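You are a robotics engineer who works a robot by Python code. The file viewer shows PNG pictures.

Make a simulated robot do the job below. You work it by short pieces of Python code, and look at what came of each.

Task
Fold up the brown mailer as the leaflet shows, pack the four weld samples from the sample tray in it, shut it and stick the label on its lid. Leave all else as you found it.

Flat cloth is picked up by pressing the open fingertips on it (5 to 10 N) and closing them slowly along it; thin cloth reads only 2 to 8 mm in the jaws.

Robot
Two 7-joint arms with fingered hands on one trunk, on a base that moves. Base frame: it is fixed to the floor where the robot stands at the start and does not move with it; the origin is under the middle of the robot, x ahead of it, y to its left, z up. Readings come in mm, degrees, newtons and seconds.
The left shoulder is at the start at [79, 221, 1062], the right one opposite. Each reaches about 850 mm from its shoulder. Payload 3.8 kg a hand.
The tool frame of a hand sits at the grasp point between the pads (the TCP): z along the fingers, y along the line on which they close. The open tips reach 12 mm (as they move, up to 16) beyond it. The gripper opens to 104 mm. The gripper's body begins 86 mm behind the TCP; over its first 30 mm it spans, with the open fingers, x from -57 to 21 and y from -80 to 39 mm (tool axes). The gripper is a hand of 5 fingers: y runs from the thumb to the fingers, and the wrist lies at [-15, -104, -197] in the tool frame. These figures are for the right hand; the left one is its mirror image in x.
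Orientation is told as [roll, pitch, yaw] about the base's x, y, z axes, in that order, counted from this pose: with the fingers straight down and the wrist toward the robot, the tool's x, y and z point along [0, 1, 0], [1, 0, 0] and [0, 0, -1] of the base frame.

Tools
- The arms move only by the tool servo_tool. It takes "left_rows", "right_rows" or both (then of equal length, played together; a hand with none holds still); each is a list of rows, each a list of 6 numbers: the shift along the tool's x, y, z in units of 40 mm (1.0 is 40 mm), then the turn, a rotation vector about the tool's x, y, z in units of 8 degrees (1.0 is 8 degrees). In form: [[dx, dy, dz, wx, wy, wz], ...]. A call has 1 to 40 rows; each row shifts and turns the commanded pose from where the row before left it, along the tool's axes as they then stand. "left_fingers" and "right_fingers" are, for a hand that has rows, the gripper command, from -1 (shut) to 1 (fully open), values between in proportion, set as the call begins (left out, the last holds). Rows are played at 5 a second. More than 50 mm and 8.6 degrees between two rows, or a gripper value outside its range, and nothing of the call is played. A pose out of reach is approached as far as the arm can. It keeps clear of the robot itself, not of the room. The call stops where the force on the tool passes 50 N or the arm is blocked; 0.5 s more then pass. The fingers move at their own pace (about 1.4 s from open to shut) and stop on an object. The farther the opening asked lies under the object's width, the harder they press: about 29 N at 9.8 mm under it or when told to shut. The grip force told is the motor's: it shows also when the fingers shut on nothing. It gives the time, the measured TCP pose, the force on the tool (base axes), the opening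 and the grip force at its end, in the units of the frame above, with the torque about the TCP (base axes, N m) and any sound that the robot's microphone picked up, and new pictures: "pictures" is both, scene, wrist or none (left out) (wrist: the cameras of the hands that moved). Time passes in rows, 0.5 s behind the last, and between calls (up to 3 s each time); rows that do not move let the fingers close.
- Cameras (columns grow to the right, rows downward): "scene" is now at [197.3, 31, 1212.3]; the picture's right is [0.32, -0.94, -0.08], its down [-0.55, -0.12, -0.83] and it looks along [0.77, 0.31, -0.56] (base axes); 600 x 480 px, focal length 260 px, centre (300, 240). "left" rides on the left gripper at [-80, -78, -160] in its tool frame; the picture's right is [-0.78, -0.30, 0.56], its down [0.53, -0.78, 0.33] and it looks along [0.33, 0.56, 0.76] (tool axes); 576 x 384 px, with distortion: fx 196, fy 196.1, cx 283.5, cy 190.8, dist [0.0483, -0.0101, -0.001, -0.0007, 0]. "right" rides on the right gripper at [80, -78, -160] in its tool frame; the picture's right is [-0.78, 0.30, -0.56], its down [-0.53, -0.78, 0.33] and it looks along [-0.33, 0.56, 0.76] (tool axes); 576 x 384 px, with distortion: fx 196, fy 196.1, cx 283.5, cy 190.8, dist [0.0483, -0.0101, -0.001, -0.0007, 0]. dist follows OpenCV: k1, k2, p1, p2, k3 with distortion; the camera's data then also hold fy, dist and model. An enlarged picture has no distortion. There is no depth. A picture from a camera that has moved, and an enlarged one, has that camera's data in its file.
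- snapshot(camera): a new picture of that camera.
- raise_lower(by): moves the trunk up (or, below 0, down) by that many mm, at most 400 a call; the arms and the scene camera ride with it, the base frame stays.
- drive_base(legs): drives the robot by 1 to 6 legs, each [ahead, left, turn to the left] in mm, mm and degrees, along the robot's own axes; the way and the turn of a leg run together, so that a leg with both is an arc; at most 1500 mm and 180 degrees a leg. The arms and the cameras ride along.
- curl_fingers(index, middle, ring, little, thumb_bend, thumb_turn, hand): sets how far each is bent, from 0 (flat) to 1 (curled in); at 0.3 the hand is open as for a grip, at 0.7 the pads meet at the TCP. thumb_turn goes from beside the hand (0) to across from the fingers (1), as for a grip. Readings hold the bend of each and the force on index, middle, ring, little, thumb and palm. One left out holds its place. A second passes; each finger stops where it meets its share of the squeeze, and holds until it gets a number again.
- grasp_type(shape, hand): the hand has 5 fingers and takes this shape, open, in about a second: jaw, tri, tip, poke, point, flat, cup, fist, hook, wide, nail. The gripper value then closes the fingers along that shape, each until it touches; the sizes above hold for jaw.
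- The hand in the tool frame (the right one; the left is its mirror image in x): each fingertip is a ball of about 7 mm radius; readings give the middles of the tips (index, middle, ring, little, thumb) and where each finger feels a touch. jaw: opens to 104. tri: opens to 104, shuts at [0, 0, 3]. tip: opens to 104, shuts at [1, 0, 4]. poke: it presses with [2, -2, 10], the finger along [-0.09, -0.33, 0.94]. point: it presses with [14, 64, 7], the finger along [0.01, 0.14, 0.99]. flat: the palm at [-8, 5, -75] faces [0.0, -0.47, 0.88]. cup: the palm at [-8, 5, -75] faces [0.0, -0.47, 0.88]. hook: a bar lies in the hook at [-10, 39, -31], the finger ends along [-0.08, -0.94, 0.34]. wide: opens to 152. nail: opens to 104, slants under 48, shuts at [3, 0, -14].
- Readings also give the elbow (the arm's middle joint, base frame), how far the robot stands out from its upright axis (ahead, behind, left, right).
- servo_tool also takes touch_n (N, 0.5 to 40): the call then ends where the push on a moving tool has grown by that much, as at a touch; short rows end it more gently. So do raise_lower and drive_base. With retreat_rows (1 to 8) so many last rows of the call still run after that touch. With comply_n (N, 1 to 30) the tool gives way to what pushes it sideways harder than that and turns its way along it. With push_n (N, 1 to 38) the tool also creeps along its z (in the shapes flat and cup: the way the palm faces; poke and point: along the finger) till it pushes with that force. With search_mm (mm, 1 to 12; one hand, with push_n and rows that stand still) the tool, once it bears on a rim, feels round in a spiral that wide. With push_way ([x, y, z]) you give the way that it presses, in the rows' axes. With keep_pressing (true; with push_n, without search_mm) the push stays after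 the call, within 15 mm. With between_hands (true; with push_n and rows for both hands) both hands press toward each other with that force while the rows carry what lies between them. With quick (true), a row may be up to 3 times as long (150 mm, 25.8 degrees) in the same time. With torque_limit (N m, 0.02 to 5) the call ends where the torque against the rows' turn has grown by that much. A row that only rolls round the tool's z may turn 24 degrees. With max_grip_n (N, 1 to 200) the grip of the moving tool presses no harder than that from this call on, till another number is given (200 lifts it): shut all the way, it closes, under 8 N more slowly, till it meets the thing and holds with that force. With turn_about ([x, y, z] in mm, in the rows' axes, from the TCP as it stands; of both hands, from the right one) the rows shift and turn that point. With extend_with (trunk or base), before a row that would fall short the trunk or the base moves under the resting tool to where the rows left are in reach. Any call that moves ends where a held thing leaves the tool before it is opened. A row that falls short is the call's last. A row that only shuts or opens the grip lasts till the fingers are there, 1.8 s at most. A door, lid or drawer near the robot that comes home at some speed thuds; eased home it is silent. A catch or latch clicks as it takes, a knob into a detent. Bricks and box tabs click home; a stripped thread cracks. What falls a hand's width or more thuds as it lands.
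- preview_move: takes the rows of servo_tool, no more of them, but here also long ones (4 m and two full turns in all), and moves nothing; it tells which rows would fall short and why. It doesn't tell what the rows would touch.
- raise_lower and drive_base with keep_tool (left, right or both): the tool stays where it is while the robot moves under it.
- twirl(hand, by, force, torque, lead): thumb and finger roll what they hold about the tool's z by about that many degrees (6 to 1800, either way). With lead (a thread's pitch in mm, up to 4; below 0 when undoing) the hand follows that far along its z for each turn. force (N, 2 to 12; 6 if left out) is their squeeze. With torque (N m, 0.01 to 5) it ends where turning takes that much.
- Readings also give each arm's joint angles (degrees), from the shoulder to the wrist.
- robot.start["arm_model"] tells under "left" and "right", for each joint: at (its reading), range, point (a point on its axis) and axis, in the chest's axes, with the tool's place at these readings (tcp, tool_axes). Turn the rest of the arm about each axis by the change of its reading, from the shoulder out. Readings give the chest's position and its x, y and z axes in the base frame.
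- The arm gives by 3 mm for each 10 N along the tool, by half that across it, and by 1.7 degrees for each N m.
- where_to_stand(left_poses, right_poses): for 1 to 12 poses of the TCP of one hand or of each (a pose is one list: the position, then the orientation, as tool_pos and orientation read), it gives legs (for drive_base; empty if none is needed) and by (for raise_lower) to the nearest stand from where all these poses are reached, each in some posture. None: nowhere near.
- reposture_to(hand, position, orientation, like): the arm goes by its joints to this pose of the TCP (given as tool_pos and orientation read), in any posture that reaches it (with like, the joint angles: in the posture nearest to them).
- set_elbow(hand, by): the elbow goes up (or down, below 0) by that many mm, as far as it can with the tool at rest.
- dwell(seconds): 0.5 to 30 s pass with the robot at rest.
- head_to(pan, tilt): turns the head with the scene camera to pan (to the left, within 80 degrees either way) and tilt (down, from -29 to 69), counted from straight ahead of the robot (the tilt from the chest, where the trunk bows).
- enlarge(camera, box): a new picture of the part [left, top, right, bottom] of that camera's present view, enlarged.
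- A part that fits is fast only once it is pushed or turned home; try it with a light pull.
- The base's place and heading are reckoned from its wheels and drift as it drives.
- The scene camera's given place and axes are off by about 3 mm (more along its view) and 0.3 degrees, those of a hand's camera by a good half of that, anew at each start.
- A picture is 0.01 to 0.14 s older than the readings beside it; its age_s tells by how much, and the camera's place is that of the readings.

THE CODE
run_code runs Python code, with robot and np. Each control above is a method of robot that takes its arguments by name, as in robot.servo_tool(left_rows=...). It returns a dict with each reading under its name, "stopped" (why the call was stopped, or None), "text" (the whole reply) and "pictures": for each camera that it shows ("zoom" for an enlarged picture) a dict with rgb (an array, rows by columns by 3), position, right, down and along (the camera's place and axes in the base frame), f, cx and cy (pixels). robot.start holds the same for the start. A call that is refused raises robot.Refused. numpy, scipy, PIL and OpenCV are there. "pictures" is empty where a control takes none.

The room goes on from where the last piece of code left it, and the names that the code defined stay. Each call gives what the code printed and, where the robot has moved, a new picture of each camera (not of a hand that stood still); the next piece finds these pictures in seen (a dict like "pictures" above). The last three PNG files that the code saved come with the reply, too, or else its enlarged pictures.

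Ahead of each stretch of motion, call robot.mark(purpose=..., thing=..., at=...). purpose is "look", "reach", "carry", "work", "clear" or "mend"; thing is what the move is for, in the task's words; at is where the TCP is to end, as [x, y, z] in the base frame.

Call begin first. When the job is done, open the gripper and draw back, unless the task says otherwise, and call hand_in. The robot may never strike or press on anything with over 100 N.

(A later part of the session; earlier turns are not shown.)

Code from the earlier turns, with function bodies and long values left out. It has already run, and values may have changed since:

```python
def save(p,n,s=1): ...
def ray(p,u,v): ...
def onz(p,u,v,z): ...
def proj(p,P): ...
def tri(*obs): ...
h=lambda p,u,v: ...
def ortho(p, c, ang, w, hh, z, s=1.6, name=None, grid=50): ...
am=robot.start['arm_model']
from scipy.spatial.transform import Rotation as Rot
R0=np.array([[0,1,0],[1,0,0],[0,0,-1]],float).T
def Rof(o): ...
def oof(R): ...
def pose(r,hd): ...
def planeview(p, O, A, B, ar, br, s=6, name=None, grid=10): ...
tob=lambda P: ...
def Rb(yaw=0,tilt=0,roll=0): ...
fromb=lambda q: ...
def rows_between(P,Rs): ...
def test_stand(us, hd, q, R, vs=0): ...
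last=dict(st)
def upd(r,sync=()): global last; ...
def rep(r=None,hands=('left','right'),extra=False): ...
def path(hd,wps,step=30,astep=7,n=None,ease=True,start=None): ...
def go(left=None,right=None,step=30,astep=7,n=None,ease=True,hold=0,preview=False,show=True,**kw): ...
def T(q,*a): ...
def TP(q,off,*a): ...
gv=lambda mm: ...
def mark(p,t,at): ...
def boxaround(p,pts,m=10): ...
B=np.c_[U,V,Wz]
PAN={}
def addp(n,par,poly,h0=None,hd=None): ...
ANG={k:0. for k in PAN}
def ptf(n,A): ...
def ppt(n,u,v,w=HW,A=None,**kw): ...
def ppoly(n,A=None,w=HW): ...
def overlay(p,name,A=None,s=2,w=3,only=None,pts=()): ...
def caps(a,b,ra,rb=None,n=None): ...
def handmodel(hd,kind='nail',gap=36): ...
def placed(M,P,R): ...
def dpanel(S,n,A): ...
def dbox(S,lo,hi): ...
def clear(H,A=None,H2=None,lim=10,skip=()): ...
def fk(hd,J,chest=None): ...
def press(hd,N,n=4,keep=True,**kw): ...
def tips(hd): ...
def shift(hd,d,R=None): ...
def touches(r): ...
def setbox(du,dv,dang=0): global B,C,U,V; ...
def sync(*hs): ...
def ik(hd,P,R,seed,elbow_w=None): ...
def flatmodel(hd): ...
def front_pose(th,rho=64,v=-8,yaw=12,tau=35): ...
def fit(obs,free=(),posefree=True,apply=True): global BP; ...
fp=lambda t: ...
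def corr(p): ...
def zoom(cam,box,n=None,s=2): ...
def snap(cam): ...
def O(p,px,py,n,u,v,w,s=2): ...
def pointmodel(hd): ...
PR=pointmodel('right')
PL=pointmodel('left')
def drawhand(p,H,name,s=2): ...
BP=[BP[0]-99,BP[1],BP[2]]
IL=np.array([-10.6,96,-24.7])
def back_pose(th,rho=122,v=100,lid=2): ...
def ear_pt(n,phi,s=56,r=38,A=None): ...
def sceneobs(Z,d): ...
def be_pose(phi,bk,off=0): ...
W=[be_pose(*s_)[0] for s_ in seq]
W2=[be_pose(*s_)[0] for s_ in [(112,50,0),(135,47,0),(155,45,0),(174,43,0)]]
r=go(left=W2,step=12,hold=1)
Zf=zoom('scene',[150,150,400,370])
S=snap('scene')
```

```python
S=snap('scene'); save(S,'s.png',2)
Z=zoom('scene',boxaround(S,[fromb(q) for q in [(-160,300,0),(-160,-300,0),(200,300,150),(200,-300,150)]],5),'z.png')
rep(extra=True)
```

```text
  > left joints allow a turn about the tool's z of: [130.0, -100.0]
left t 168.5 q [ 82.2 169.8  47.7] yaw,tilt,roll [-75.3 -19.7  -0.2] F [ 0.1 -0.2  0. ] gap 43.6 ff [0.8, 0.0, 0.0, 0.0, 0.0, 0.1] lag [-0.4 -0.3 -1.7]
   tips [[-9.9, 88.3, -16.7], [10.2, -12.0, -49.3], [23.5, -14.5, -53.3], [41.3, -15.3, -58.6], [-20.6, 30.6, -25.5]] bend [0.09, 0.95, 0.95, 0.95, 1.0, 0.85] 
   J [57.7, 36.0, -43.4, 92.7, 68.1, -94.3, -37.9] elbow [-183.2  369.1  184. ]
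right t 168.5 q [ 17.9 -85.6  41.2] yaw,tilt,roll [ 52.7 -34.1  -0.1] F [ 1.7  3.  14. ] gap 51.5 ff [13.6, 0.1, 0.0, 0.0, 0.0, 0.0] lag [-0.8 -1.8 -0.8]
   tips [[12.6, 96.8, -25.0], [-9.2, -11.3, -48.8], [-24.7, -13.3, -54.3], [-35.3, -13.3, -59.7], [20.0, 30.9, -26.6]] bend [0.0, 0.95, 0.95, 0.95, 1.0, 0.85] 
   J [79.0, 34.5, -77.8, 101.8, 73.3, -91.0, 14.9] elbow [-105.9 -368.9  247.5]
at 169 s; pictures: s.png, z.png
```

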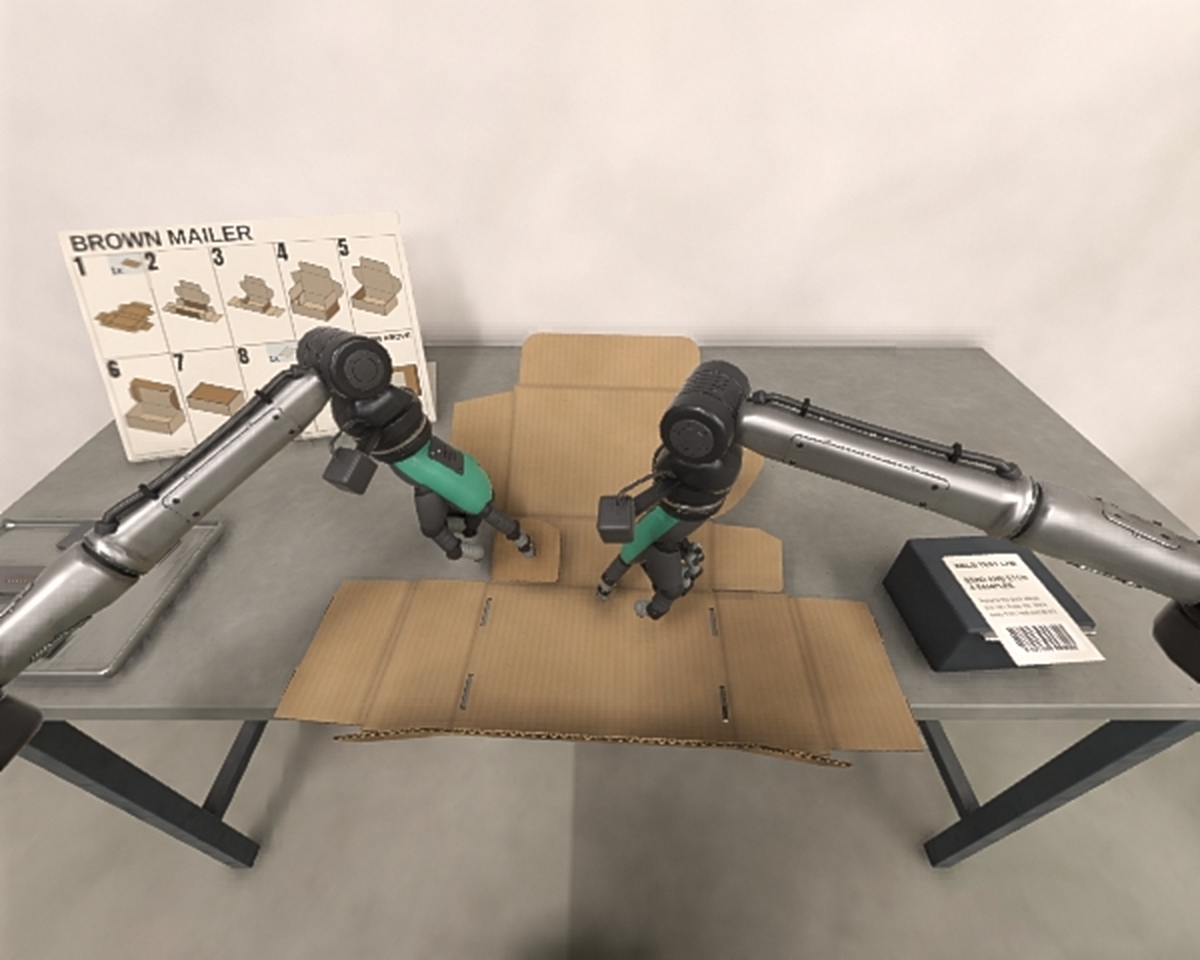

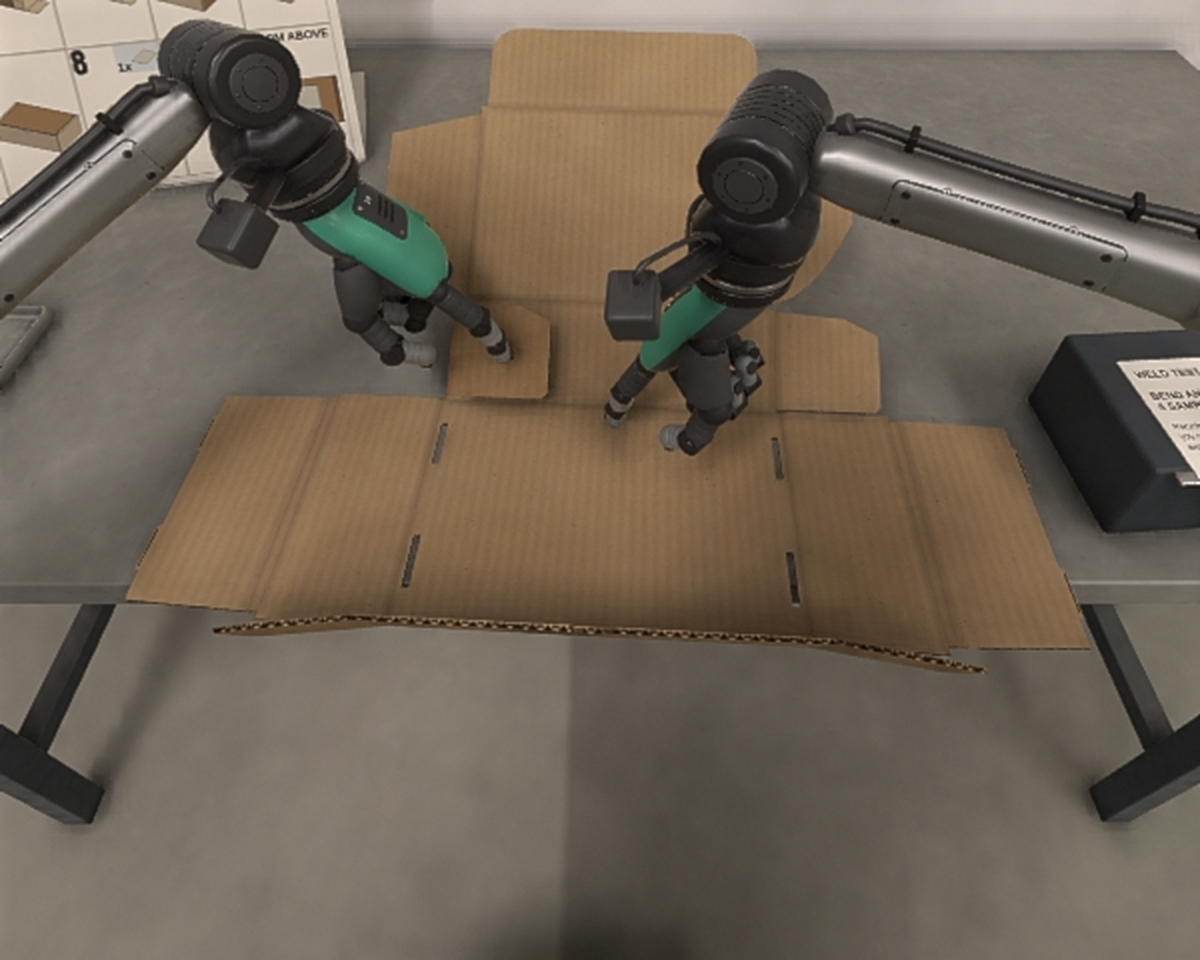

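```python
print({k:(v.shape) for k,v in PL.items()})
def fe_pose(phi,fr,s=52,r=42,off=0):
    q,A=ear_pt('feL',phi,s=s,r=r,A=dict(ANG,front=fr))
    return TP(q+np.array([off,0,0]),IL,np.interp(phi,[-30,45,120,175],[-76,-86,-96,-103]),np.interp(phi,[0,90,175],[-12,-16,-26])),A
ANG['beL']=82
W=[be_pose(135,47)[0],be_pose(105,50)[0],be_pose(78,50)[0],
   TP((45,172,85),IL,-84,-12),TP((-40,186,108),IL,-80,-12),TP((-108,184,100),IL,-77,-12),TP((-128,178,62),IL,-76,-12),fe_pose(-24,69.5)[0]]
Ps,Rs=path('left',W,30,7,None,True)
HR=placed(PR,*pose(last,'right'))
J=np.array(last['left_joint angles'])
for P,R in zip(Ps,Rs):
    print(tob(P+R@IL).round(),clear(placed(PL,P,R),ANG,HR,lim=6))
print('--- fold')
for phi in (-7,20,50,80,110,140,160,172):
    fr=np.interp(phi,[-7,40,100,172],[72,76,69,62])
    (P,R),A=fe_pose(phi,fr)
    J,e,el=ik('left',P,R,J)
    print(phi,tob(P+R@IL).round(),clear(placed(PL,P,R),A,HR,lim=6),J.round(),round(e,1))
```

```text
{'wrist': (3, 4), 'cam': (8, 4), 'palm': (40, 4), 'others': (48, 4), 'index': (17, 4), 'thumb': (15, 4)}
[97. 71. 37.] [(-9, 'others', 'beL'), (-8, 'thumb', 'beL'), (3, 'index', 'back'), (6, 'others', 'leL')]
[86. 81. 47.] [(-2, 'others', 'beL'), (-1, 'thumb', 'beL'), (2, 'index', 'beL')]
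[ 68. 105.  60.] [(-9, 'index', 'beL')]
[ 65. 132.  61.] [(-5, 'index', 'beL')]
[ 57. 154.  71.] []
[ 43. 172.  86.] []
[ 17. 176.  92.] []
[ -8. 181.  99.] []
[-34. 185. 106.] []
[-60. 185. 106.] []
[-87. 185. 102.] []
[-111.  183.   95.] []
[-124.  179.   70.] [(6, 'index', 'feL')]
[-125.  171.   44.] []
[-123.  166.   31.] []
--- fold
-7 [-108.  173.   37.] [(-5, 'index', 'feL')] [ 51.  96. -60. 132. 101. -57. -51.] 0.0
20 [-83. 174.  44.] [(2, 'index', 'feL')] [ 54.  88. -58. 126. 101. -65. -53.] 0.0
50 [-59. 162.  51.] [(2, 'index', 'feL')] [ 58.  79. -57. 121.  98. -73. -53.] 0.0
80 [-47. 140.  57.] [(2, 'index', 'feL')] [ 62.  71. -58. 118.  95. -78. -52.] 0.0
110 [-48. 113.  60.] [(1, 'index', 'feL')] [ 65.  64. -59. 118.  91. -83. -49.] 0.0
140 [-62.  88.  57.] [(0, 'index', 'feL')] [ 67.  59. -62. 120.  87. -87. -45.] 0.0
160 [-76.  76.  51.] [(0, 'index', 'feL')] [ 68.  57. -63. 122.  85. -89. -43.] 0.0
172 [-86.  72.  46.] [(0, 'index', 'feL')] [ 68.  56. -64. 124.  83. -90. -42.] 0.0
at 169 s; pictures: none, as the robot has not moved
```

```python
W=[be_pose(135,47)[0],be_pose(105,50)[0],be_pose(78,50)[0],
   TP((45,172,85),IL,-84,-12),TP((-40,186,108),IL,-80,-12),TP((-112,186,102),IL,-75,-12),TP((-133,180,66),IL,-72,-12),TP((-126,171,38),IL,-72,-12)]
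mark('reach','left front ear',W[-1][0])
r=go(left=W,step=34)
rep(hands=('right',))
S=snap('scene')
Z=zoom('scene',boxaround(S,[fromb(q) for q in [(-160,300,0),(-160,-300,0),(200,300,150),(200,-300,150)]],5),'z.png')
overlay(Z,'zo.png')
```

```text
> left joints allow a turn about the tool's z of: [180.0, -10.0]
left t 171.8 q [-146.1  269.4   33.8] yaw,tilt,roll [-72.  -12.2  -0.2] F [-0.5 -0.1 -0.1] gap 50.7 ff [0.0, 0.0, 0.0, 0.1, 0.0, 0.0] lag [-0.4 -0.9 -0. ]
  > left joints allow a turn about the tool's z of: [180.0, -10.0]
right t 171.8 q [ 17.3 -86.7  39.7] yaw,tilt,roll [ 52.5 -34.1  -0.2] F [ 0.7  2.5 12.8] gap 53.6 ff [13.3, 0.0, 0.0, 0.0, 0.0, 0.1] lag [-0.1 -0.8  0.7]
at 172 s; pictures: scene, left, z.png, zo.png
```

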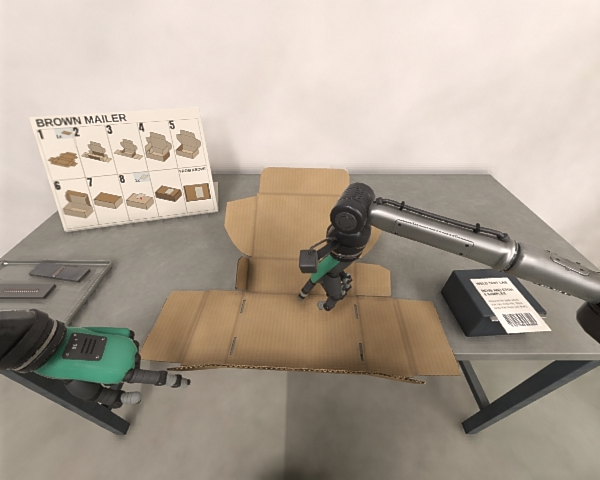

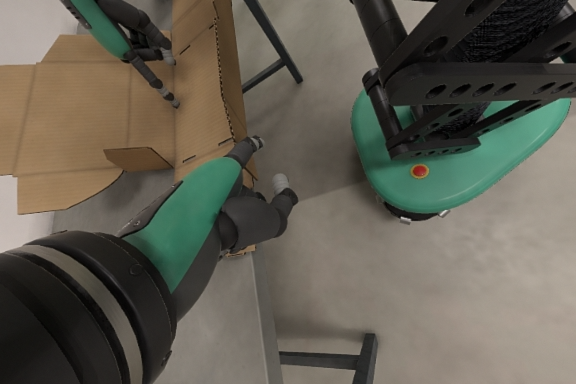

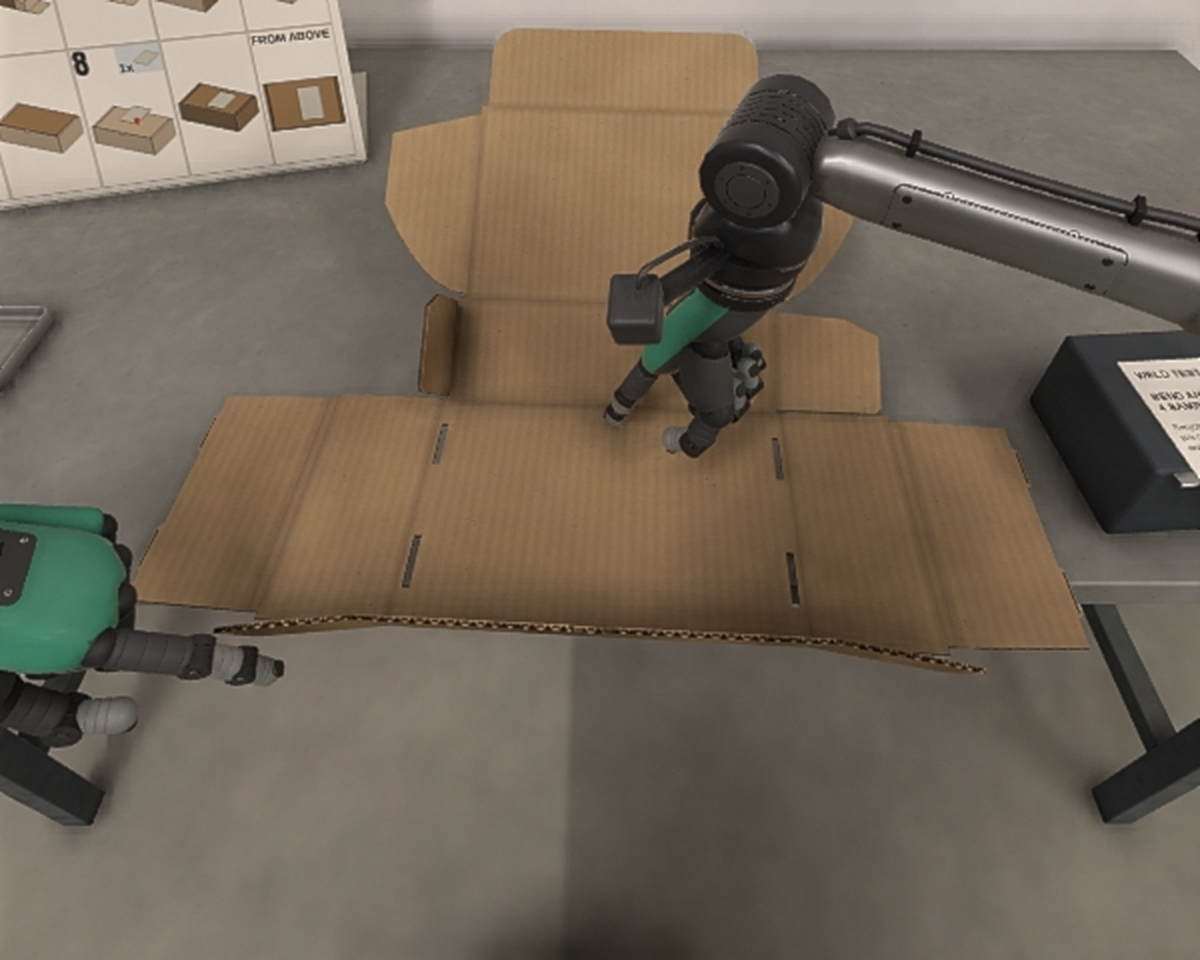

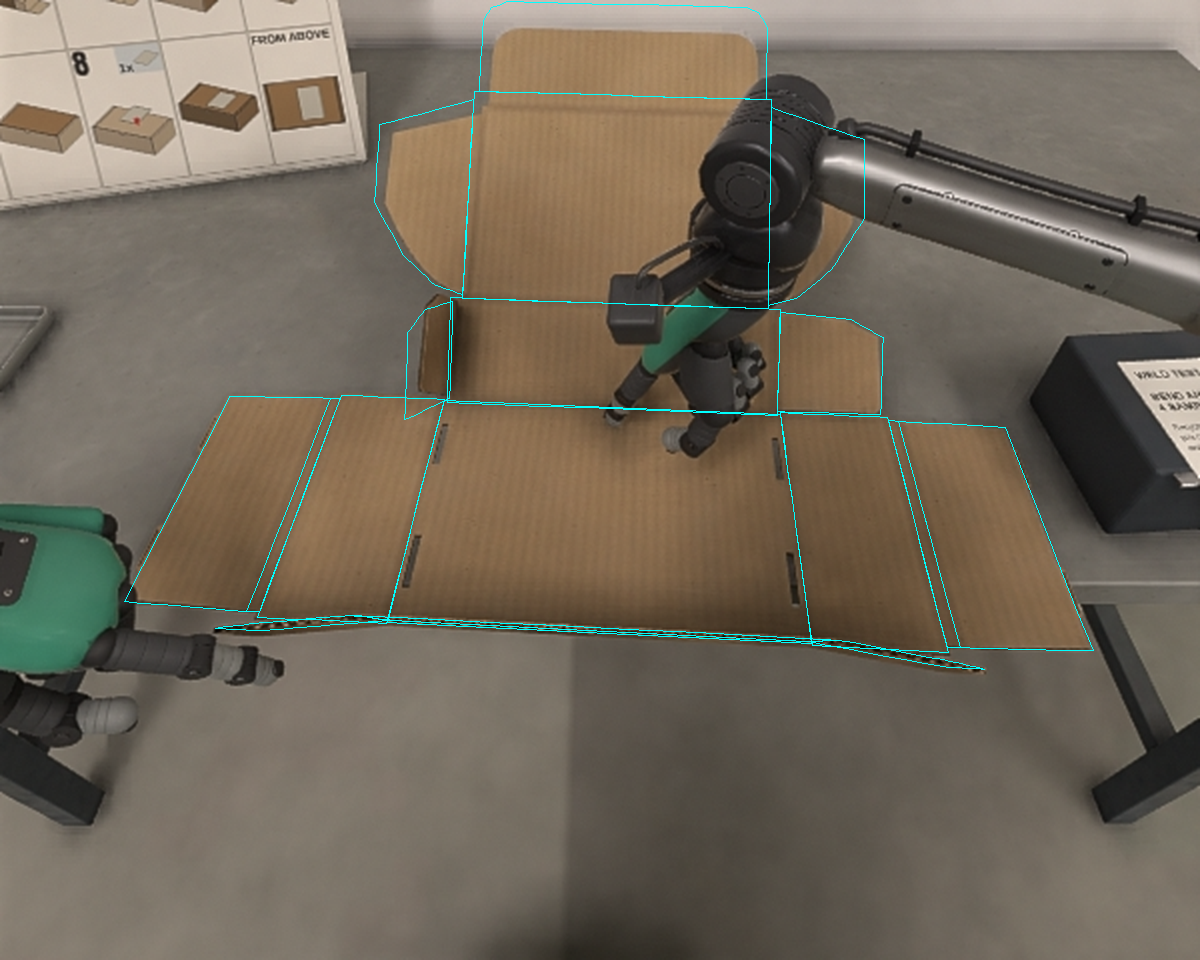

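```python
obs=[(Z,419,391,2,'beL',83.4,198.6,1.5),(Z,424,306,2,'beL',140,198.6,1.5),(Z,438,295,2,'beL',152.9,173.8,1.5),(Z,879,337,2,'beR',140,-198.6,3),(Z,851,319,2,'beR',152.9,-173.8,3),(Z,880,413,2,'beR',83.4,-198.6,3),(Z,391,133,2,'leL',287,182.7,3),(Z,479,115,2,'leL',309.8,113.2,3),(Z,386,201,2,'leL',227.4,182.7,3)]
fit(obs,('back','beL','beR','lid','leL'),posefree=False)
W=[]
for phi in (-5,20,50,80,110,140,160,173):
    fr=np.interp(phi,[-7,40,100,172],[72,76,69,62])
    q,A=ear_pt('feL',phi,s=52,r=42,A=dict(ANG,front=fr))
    W.append(TP(q,IL,np.interp(phi,[-7,45,120,175],[-73,-84,-96,-103]),np.interp(phi,[0,90,175],[-12,-16,-26])))
go(left=W,step=20,preview=True)
mark('work','left front ear',W[-1][0])
r=go(left=W,step=20,hold=1,touch_n=None) if False else go(left=W,step=18,hold=1)
print(tips('left')[0]); rep(hands=('right',))
Z=zoom('scene',boxaround(S,[fromb(q) for q in [(-160,300,0),(-160,-300,0),(200,300,150),(200,-300,150)]],5),'z.png')
```

```text
pose [np.float64(-149.76442484822937), np.float64(-2.607457337852686), np.float64(-2.9436211257456772)] {'back': np.float64(34.9), 'beL': np.float64(88.6), 'beR': np.float64(2.2), 'lid': np.float64(0.3), 'leL': np.float64(12.6)} res [1.4 1.2 0.8 0.5 4.1 2.2 1.5 3.2 2.8]
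12 rows: every row is in reach
left fingertips at the last pose, as now bent (base frame): [[438.0, 376.0, 847.0], [467.0, 461.0, 915.0], [481.0, 460.0, 921.0], [498.0, 457.0, 926.0], [435.0, 435.0, 876.0]]
  > left joints allow a turn about the tool's z of: [160.0, -50.0]
left t 175.8 q [-54.7 163.9  65.4] yaw,tilt,roll [-102.6  -25.6   -0.2] F [ 0.   0.1 -0.2] gap 55.9 ff [0.5, 0.0, 0.0, 0.0, 0.1, 0.0] lag [-0.2  0.3 -0.2]
[-87.1  63.8  50.1]
  > left joints allow a turn about the tool's z of: [160.0, -50.0]
right t 175.8 q [ 18.3 -86.9  39.9] yaw,tilt,roll [ 52.5 -33.9   0. ] F [ 1.4  3.2 13.6] gap 52.6 ff [13.8, 0.0, 0.1, 0.0, 0.1, 0.0] lag [-1.1 -0.5  0.5]
at 176 s; pictures: scene, left, z.png
```

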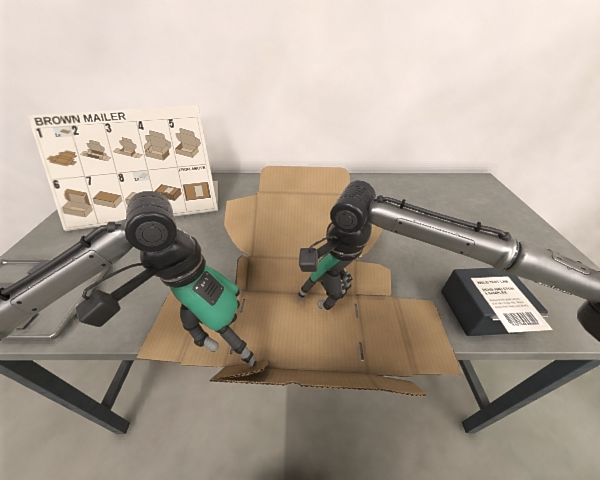

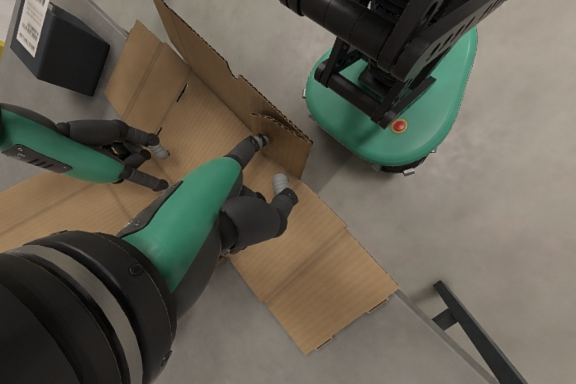

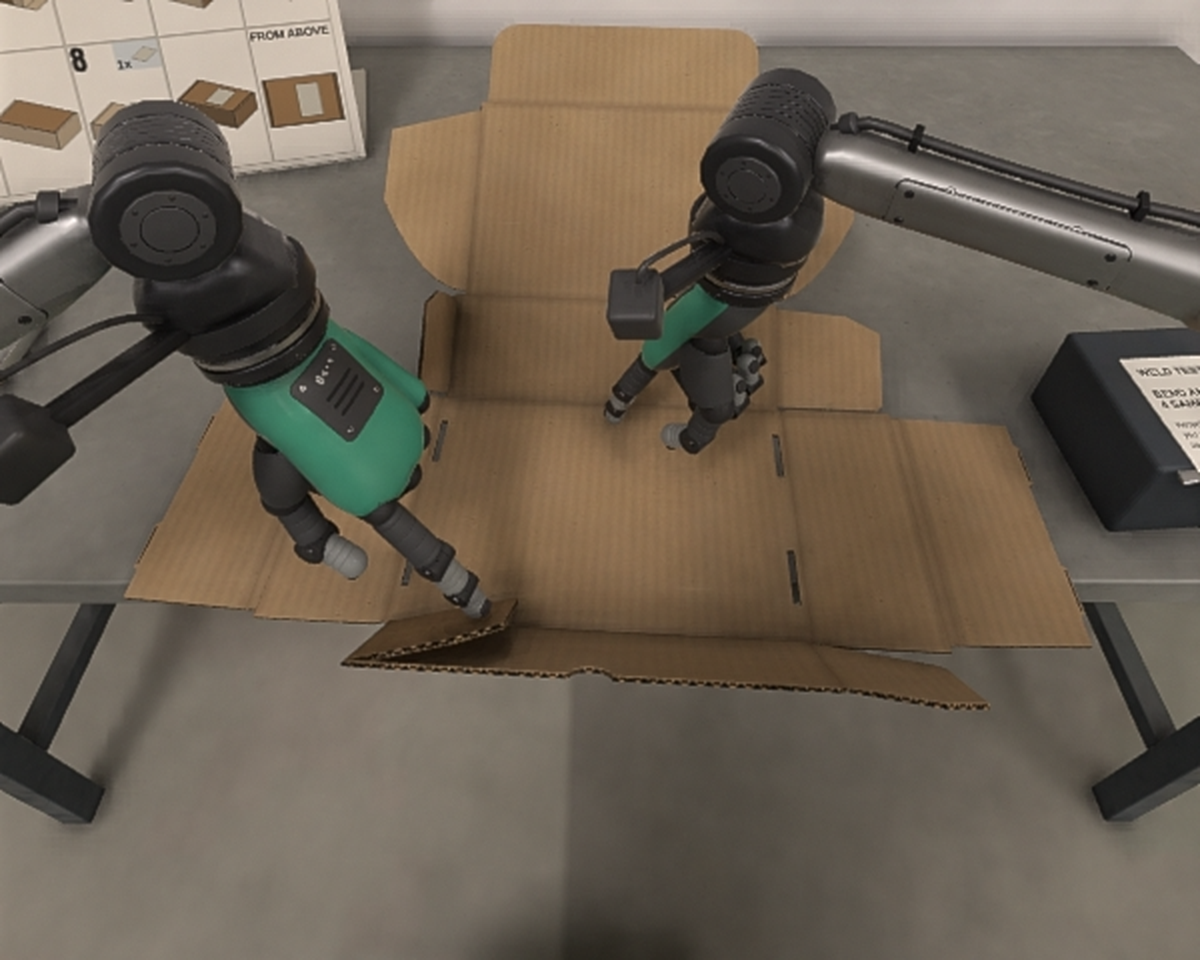

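```python
def Rt(yaw,tilt,rho):
    return B@Rot.from_euler('z',yaw,degrees=True).as_matrix()@Rot.from_euler('x',rho,degrees=True).as_matrix()@Rot.from_euler('y',-tilt,degrees=True).as_matrix()@R0
def TT(q,off,*a):
    R=Rt(*a); return (fromb(q)-R@np.array(off,float),R)
LF=np.array([49,43,-49.])
FLM=flatmodel('left'); FLM={k:v for k,v in FLM.items() if k!='thumb'}
def tent_pose(th,rho,yaw=-84,tilt=28,s=47,r=80.8,dv=0,ear=89):
    A=dict(ANG,back=th,beL=ear,lid=-3,feL=80,front=66)
    q=ppt('beL',80.4+r,122.1+s,1.5,A)+np.array([0,dv,0])
    return TT(q,LF,yaw,tilt,-rho),A
print(am['left']['range'])
HR=placed(PR,*pose(last,'right'))
for yaw in (-90,-80,-70):
  J=np.array(last['left_joint angles'])
  for th,rho in ((35,28),(48,20),(60,13),(75,12),(90,12),(90,-7)):
    (P,R),A=tent_pose(th,rho,yaw)
    J,e,el=ik('left',P,R,J)
    print(yaw,th,tob(P+R@LF).round(),clear(placed(FLM,P,R),A,HR,lim=6),J.round(),round(e,1),el.round())
```

```text
[[-66.0, 170.0], [-23.0, 147.0], [-147.0, 147.0], [2.0, 144.0], [-164.0, 164.0], [-115.0, 115.0], [-172.0, 172.0]]
-90 35 [120. 123.  86.] [(-1, 'others', 'beL')] [ 46.  30. -25.  71. 107. -97. -55.] 0.0 [-209.  347.  139.]
-90 48 [100. 123.  93.] [(-1, 'others', 'beL')] [ 39.  33. -22.  81. 106. -93. -59.] 0.0 [-237.  361.  129.]
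-90 60 [ 80. 123.  95.] [(-1, 'others', 'beL')] [ 33.  36. -19.  89. 105. -89. -63.] 0.0 [-262.  371.  121.]
-90 75 [ 56. 123.  92.] [(-1, 'others', 'beL')] [ 27.  38. -17.  95. 106. -88. -63.] 0.0 [-286.  380.  117.]
-90 90 [ 33. 123.  82.] [(-1, 'others', 'beL')] [ 22.  40. -15.  99. 106. -86. -64.] 0.0 [-308.  387.  114.]
-90 90 [ 33. 123.  82.] [(-4, 'index', 'feL'), (-1, 'others', 'beL')] [ 16.  39. -11. 103. 102. -79. -81.] 0.0 [-330.  383.  105.]
-80 35 [120. 123.  86.] [(-1, 'others', 'beL')] [ 38.  33. -21.  82. 106. -86. -48.] 0.0 [-241.  359.  124.]
-80 48 [100. 123.  93.] [(-1, 'others', 'beL')] [ 31.  36. -18.  91. 104. -82. -52.] 0.0 [-268.  371.  118.]
-80 60 [ 80. 123.  95.] [(-1, 'others', 'beL')] [ 25.  38. -15.  98. 103. -79. -56.] 0.0 [-293.  380.  114.]
-80 75 [ 56. 123.  92.] [(-1, 'others', 'beL')] [ 20.  40. -13. 103. 103. -77. -57.] 0.0 [-317.  388.  112.]
-80 90 [ 33. 123.  82.] [(-1, 'others', 'beL')] [ 14.  41. -11. 107. 103. -75. -58.] 0.0 [-339.  393.  111.]
-80 90 [ 33. 123.  82.] [(-6, 'index', 'feL'), (-3, 'palm', 'feL'), (-1, 'others', 'beL')] [  8.  40.  -8. 111.  98. -68. -75.] 0.0 [-361.  387.  104.]
-70 35 [120. 123.  86.] [(-1, 'others', 'beL')] [ 30.  34. -17.  92. 102. -76. -40.] 0.0 [-271.  365.  112.]
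-70 48 [100. 123.  93.] [(-1, 'others', 'beL')] [ 24.  37. -15. 100. 100. -72. -44.] 0.0 [-297.  376.  109.]
-70 60 [ 80. 123.  95.] [(-1, 'others', 'beL')] [ 18.  39. -12. 106.  98. -69. -49.] 0.0 [-321.  383.  107.]
-70 75 [ 56. 123.  92.] [(-1, 'others', 'beL')] [ 12.  40. -10. 111.  98. -67. -49.] 0.0 [-345.  389.  108.]
-70 90 [ 33. 123.  82.] [(-1, 'others', 'beL')] [  6.  41.  -8. 115.  98. -65. -51.] 0.0 [-368.  393.  108.]
-70 90 [ 33. 123.  82.] [(-6, 'palm', 'feL'), (-1, 'others', 'beL'), (2, 'index', 'feL')] [  1.  40.  -6. 118.  91. -58. -66.] 0.0 [-388.  388.  104.]
at 176 s; pictures: none, as the robot has not moved
```

```python
W=[]
for phi in (135,105,72):
    fr=np.interp(phi,[-7,40,100,172],[72,72,66,58])
    q,A=ear_pt('feL',phi,s=52,r=44,A=dict(ANG,front=fr))
    W.append(TP(q,IL,np.interp(phi,[-7,45,120,175],[-73,-88,-96,-103]),np.interp(phi,[0,90,175],[-12,-16,-26])))
W+=[TP((-35,168,88),IL,-90,-2),TT((75,212,128),LF,-90,24,-18)]
A=dict(ANG,feL=80,front=64)
Ps,Rs=path('left',W,30,7,None,True)
for P,R in zip(Ps,Rs):
    print(tob(P+R@IL).round(),clear(placed(PL,P,R),A,HR,lim=6))
mark('reach','left back ear',W[-1][0])
r=go(left=W,step=32)
r=upd(robot.curl_fingers(hand='left',index=0,middle=0,ring=0,little=0,thumb_bend=0.2,thumb_turn=0.55)); rep(r,('left',),extra=True)
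S=snap('scene')
Z=zoom('scene',boxaround(S,[fromb(q) for q in [(-160,300,0),(-160,-300,0),(200,300,150),(200,-300,150)]],5),'z.png')
```

```text
[-87.  72.  46.] [(-8, 'others', 'feL'), (-7, 'thumb', 'feL'), (4, 'index', 'front')]
[-75.  81.  53.] [(-8, 'others', 'feL'), (2, 'thumb', 'feL')]
[-57. 103.  62.] [(-2, 'index', 'feL')]
[-52. 129.  62.] [(-7, 'index', 'feL')]
[-50. 150.  64.] []
[-41. 160.  78.] []
[-32. 167.  92.] []
[-22. 162. 105.] []
[-11. 159. 117.] []
[  0. 156. 129.] []
[ 12. 154. 141.] []
[ 18. 154. 146.] []
  > left joints allow a turn about the tool's z of: [100.0, -250.0]
left t 179.0 q [  9.2 231.6  85.2] yaw,tilt,roll [-82.1  22.9 -19.7] F [ 0.7  0.8 -0.3] gap 51.1 ff [0.0, 0.0, 0.1, 0.0, 0.1, 0.0] lag [-0.1 -0.2 -1.3]
left t 180.3 q [  8.4 232.2  84.8] yaw,tilt,roll [-82.1  22.9 -19.7] F [ 1.1  0.3 -0.5] gap 153.7 ff [0.0, 0.0, 0.1, 0.0, 0.0, 0.0] lag [ 0.7 -0.9 -0.9]
   tips [[-10.8, 96.2, -25.0], [11.0, 12.0, -11.5], [25.7, 6.8, -19.5], [41.8, 2.4, -30.5], [-64.3, -64.2, -19.6]] bend [0.0, 0.73, 0.75, 0.77, 0.22, 0.58] 
   J [41.1, 50.3, -24.5, 83.2, 118.5, -96.0, -63.2] elbow [-260.   424.9  178.9]
at 180 s; pictures: scene, left, z.png
```

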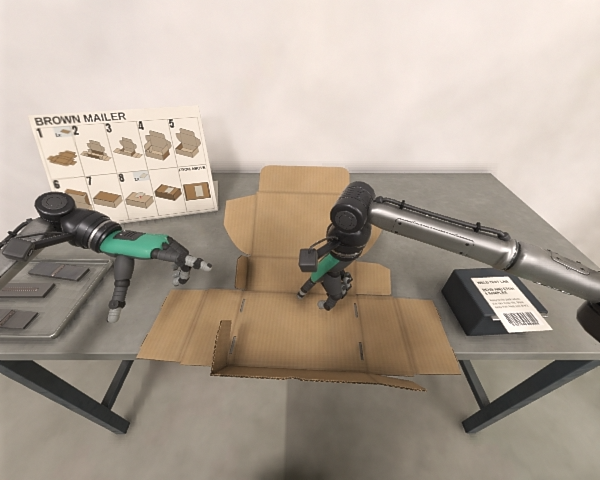

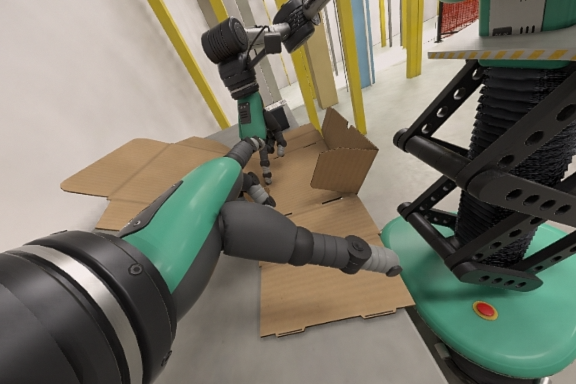

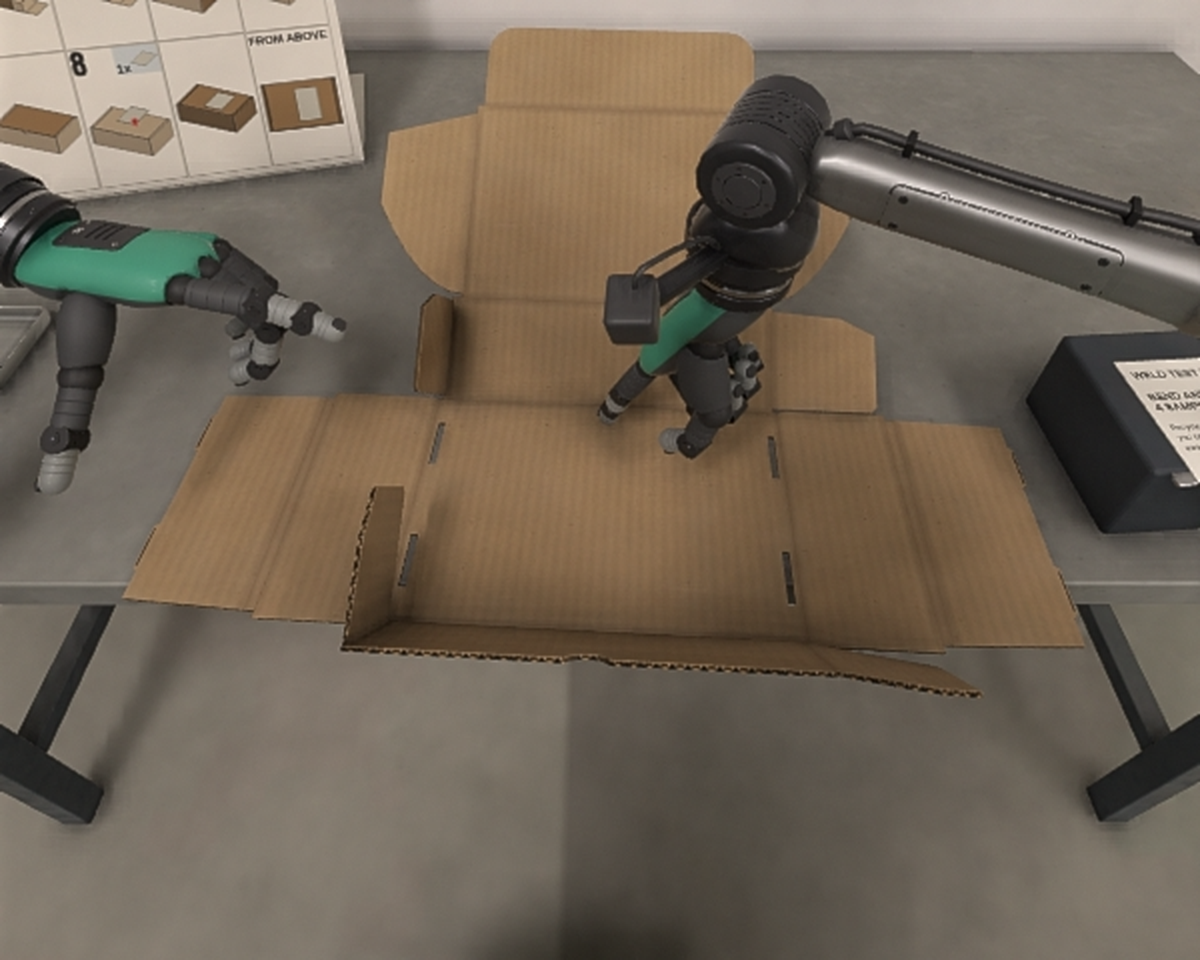

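```python
obs=[(Z,374,488,2,'feL',-140,198.6,1.5),(Z,403,488,2,'feL',-83.4,198.6,1.5),(Z,345,648,2,'front',-158.4,122.1,1.5),(Z,979,694,2,'feR',-140,-198.6,1.5),(Z,860,675,2,'front',-158.4,-122.1,1.5),
 (Z,415,390,2,'beL',83.4,198.6,1.5),(Z,420,306,2,'beL',140,198.6,1.5),(Z,435,295,2,'beL',152.9,173.8,1.5),(Z,875,337,2,'beR',140,-198.6,3),(Z,847,319,2,'beR',152.9,-173.8,3),(Z,876,413,2,'beR',83.4,-198.6,3),
 (Z,123,597,2,'siL',-76.5,286,3),(Z,226,396,2,'siL',76.5,286,3),(Z,1082,646,2,'siR',-76.5,-286,3),(Z,1002,428,2,'siR',76.5,-286,3)]
fit(obs,('back','beL','beR','front','feL','feR'))
r=robot.snapshot(camera='scene'); print(r['text'][:1500])
S=snap('scene')
Z=zoom('scene',boxaround(S,[fromb(q) for q in [(-160,380,0),(-160,-100,0),(200,380,150),(200,-100,150)]],5),'z.png')
overlay(Z,'zo.png')
```

```text
pose [-149.1   -3.8   -2.8] {'back': np.float64(35.0), 'beL': np.float64(87.0), 'beR': np.float64(-2.6), 'front': np.float64(59.0), 'feL': np.float64(89.0), 'feR': np.float64(-7.9)} res [0.4 0.7 0.3 2.9 8.5 1.5 1.1 1.1 0.3 3.5 1.7 2.3 1.7 4.6 1.9]
taken
at 180 s; pictures: z.png, zo.png
```

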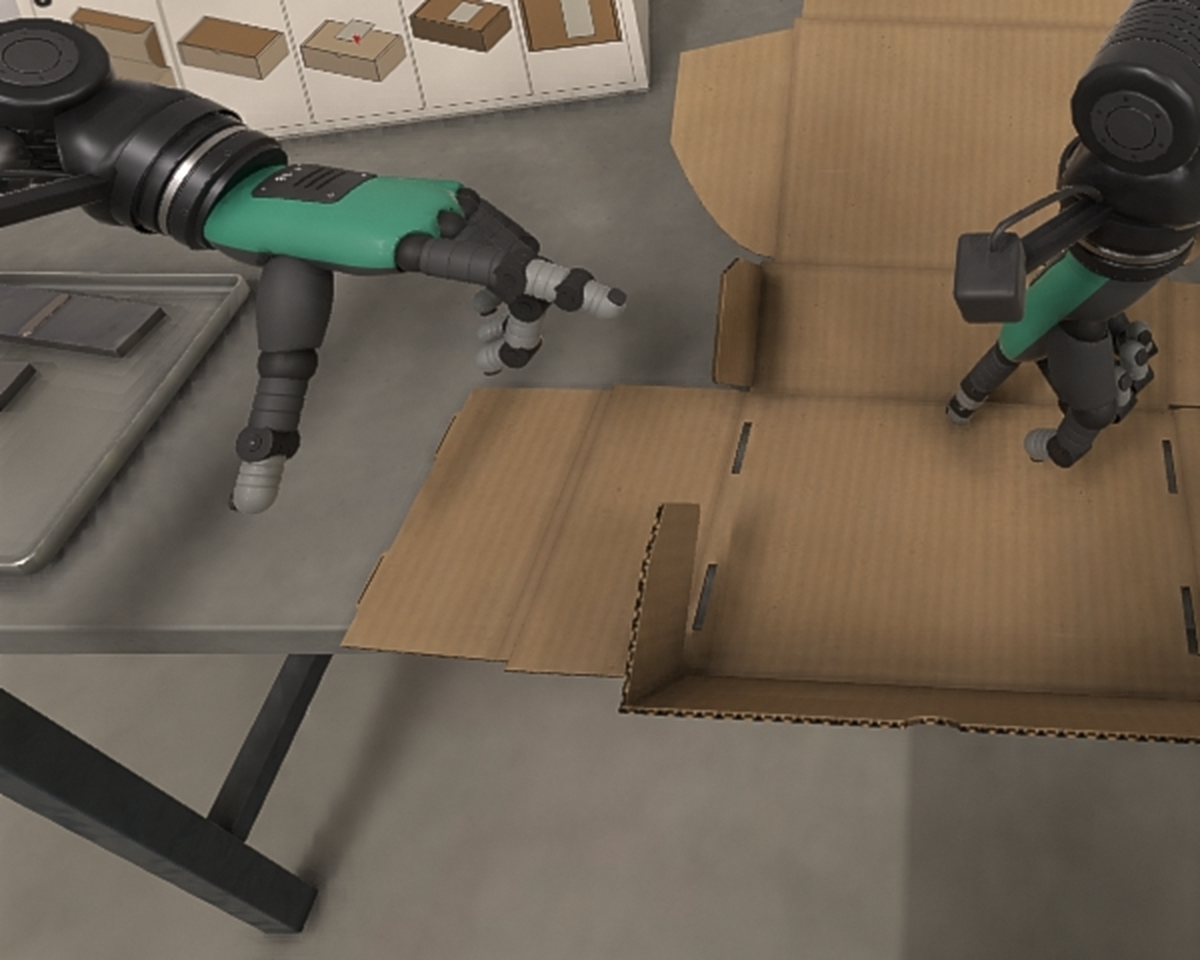

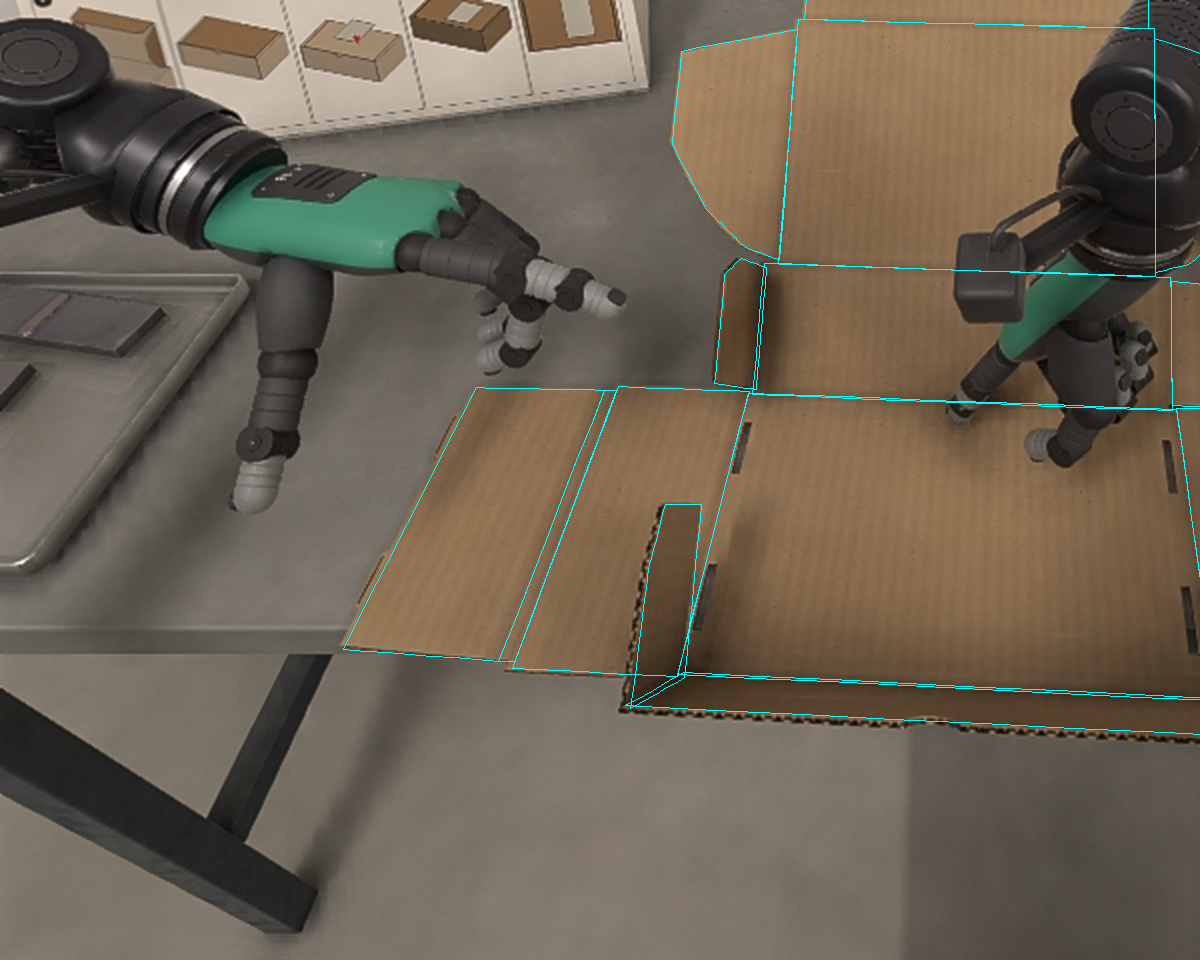

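```python
r=upd(robot.curl_fingers(hand='left',middle=0,ring=0,little=0,thumb_turn=0.25)); rep(r,('left',),extra=True)
Z=zoom('scene',boxaround(S,[fromb(q) for q in [(-160,380,0),(-160,-100,0),(200,380,150),(200,-100,150)]],5),'z.png')
```

```text
left t 181.6 q [  8.4 233.3  84.7] yaw,tilt,roll [-82.2  22.9 -19.7] F [-0.5  0.2 -0.1] gap 157.5 ff [0.0, 0.0, 0.1, 0.0, 0.0, 0.0] lag [ 0.5 -0.7 -0.8]
   tips [[-10.8, 96.2, -25.0], [11.5, 66.2, -1.6], [29.8, 60.1, -7.5], [67.5, 39.5, -23.9], [-96.2, -52.3, -52.2]] bend [0.0, 0.26, 0.31, 0.43, 0.19, 0.25] 
   J [41.1, 50.2, -24.5, 83.2, 118.5, -96.0, -63.2] elbow [-259.8  426.6  178.9]
at 182 s; pictures: scene, left, z.png
```

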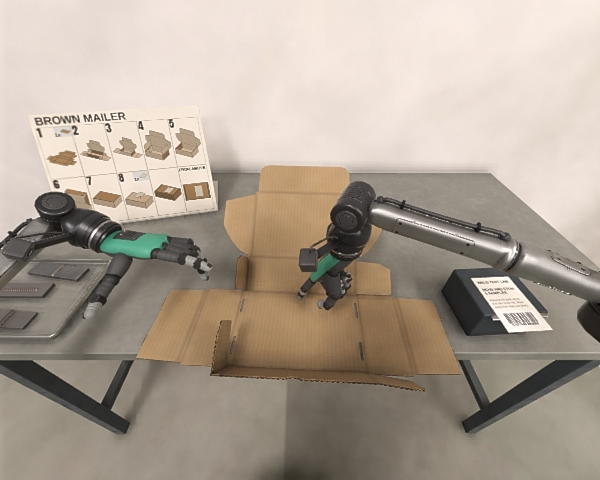

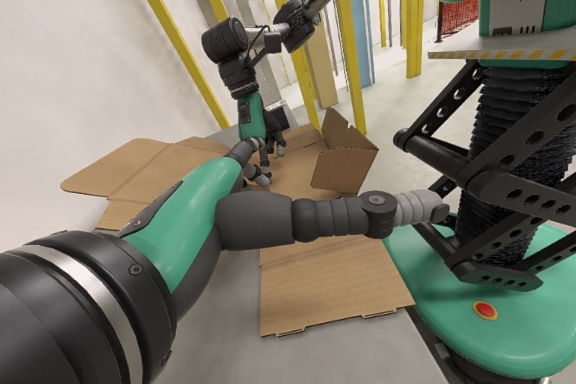

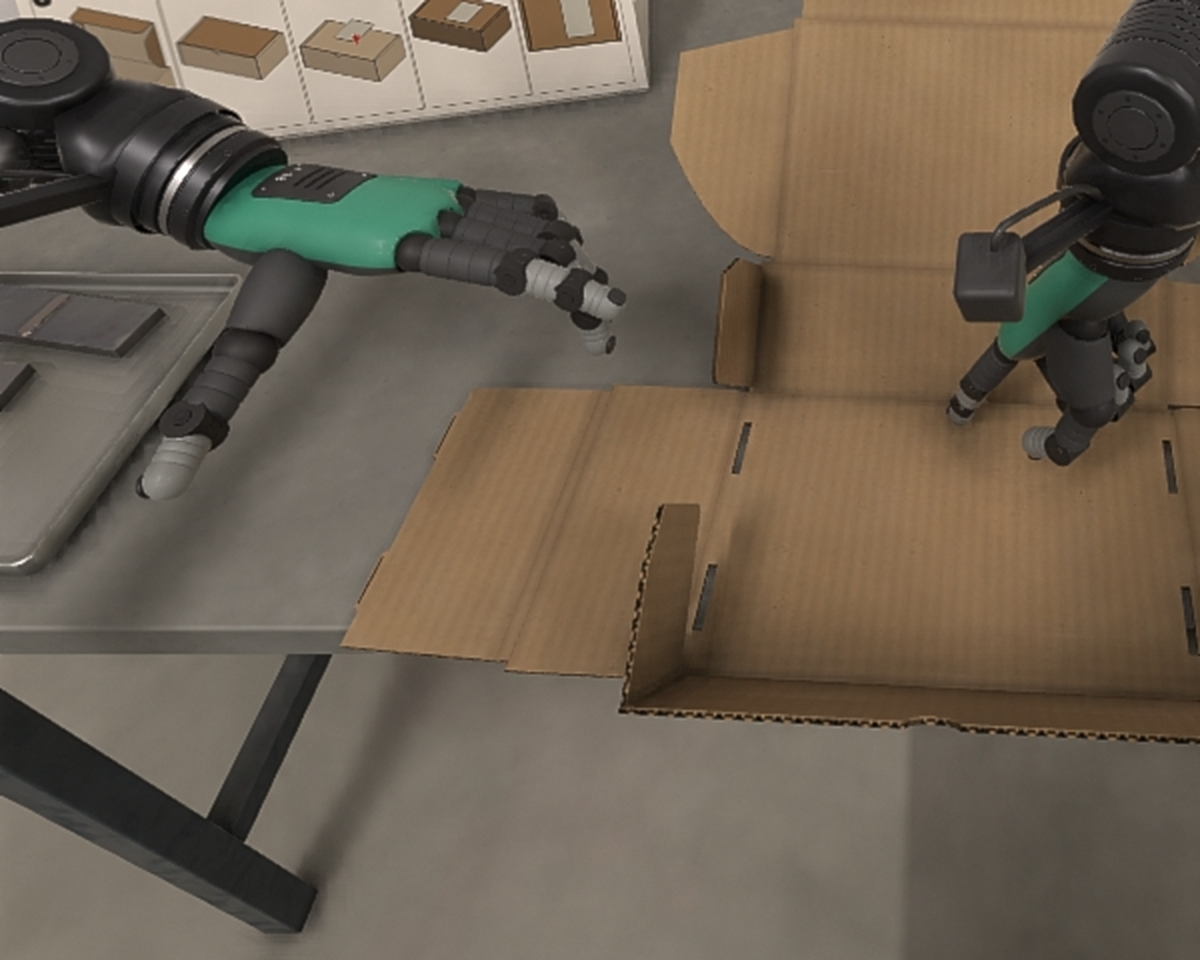

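```python
(P,R),A=tent_pose(35,28,-90,r=94,ear=87)
W=[TT((112,165,122),LF,-90,27,-26),(P,R)]
mark('reach','left back ear',P)
r=go(left=W,step=20,hold=1); rep(r,('left',),extra=True)
print(tips('left'))
Z=zoom('scene',boxaround(S,[fromb(q) for q in [(-110,260,0),(-110,20,0),(160,260,150),(160,20,150)]],5),'z.png')
H=placed(FLM,*pose(last,'left')); drawhand(Z,H,'zh.png')
```

```text
> left joints allow a turn about the tool's z of: [40.0, -220.0]
left t 183.7 q [ 58.9 138.9  60.5] yaw,tilt,roll [-76.3  24.8 -30.8] F [ 0.6 -0.5  0.1] gap 157.5 ff [0.0, 0.1, 0.0, 0.0, 0.0, 0.0] lag [-1.5  0.7  0.3]
  > left joints allow a turn about the tool's z of: [40.0, -220.0]
left t 183.7 q [ 58.9 138.9  60.5] yaw,tilt,roll [-76.3  24.8 -30.8] F [ 0.6 -0.5  0.1] gap 157.5 ff [0.0, 0.1, 0.0, 0.0, 0.0, 0.0] lag [-1.5  0.7  0.3]
   tips [[-10.8, 96.2, -25.0], [11.1, 108.2, -19.2], [32.6, 98.2, -24.2], [54.5, 75.7, -36.2], [-96.2, -52.3, -52.2]] bend [0.0, 0.0, 0.0, 0.01, 0.18, 0.24] 
   J [51.6, 33.6, -34.1, 67.7, 114.4, -93.6, -56.8] elbow [-194.   362.4  162.6]
[[ 80.4  65.9 125.4]
 [100.   52.4 115.7]
 [118.9  63.5 105.4]
 [138.4  88.9  95.1]
 [-16.  210.1 124. ]]
at 184 s; pictures: scene, left, z.png, zh.png
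```

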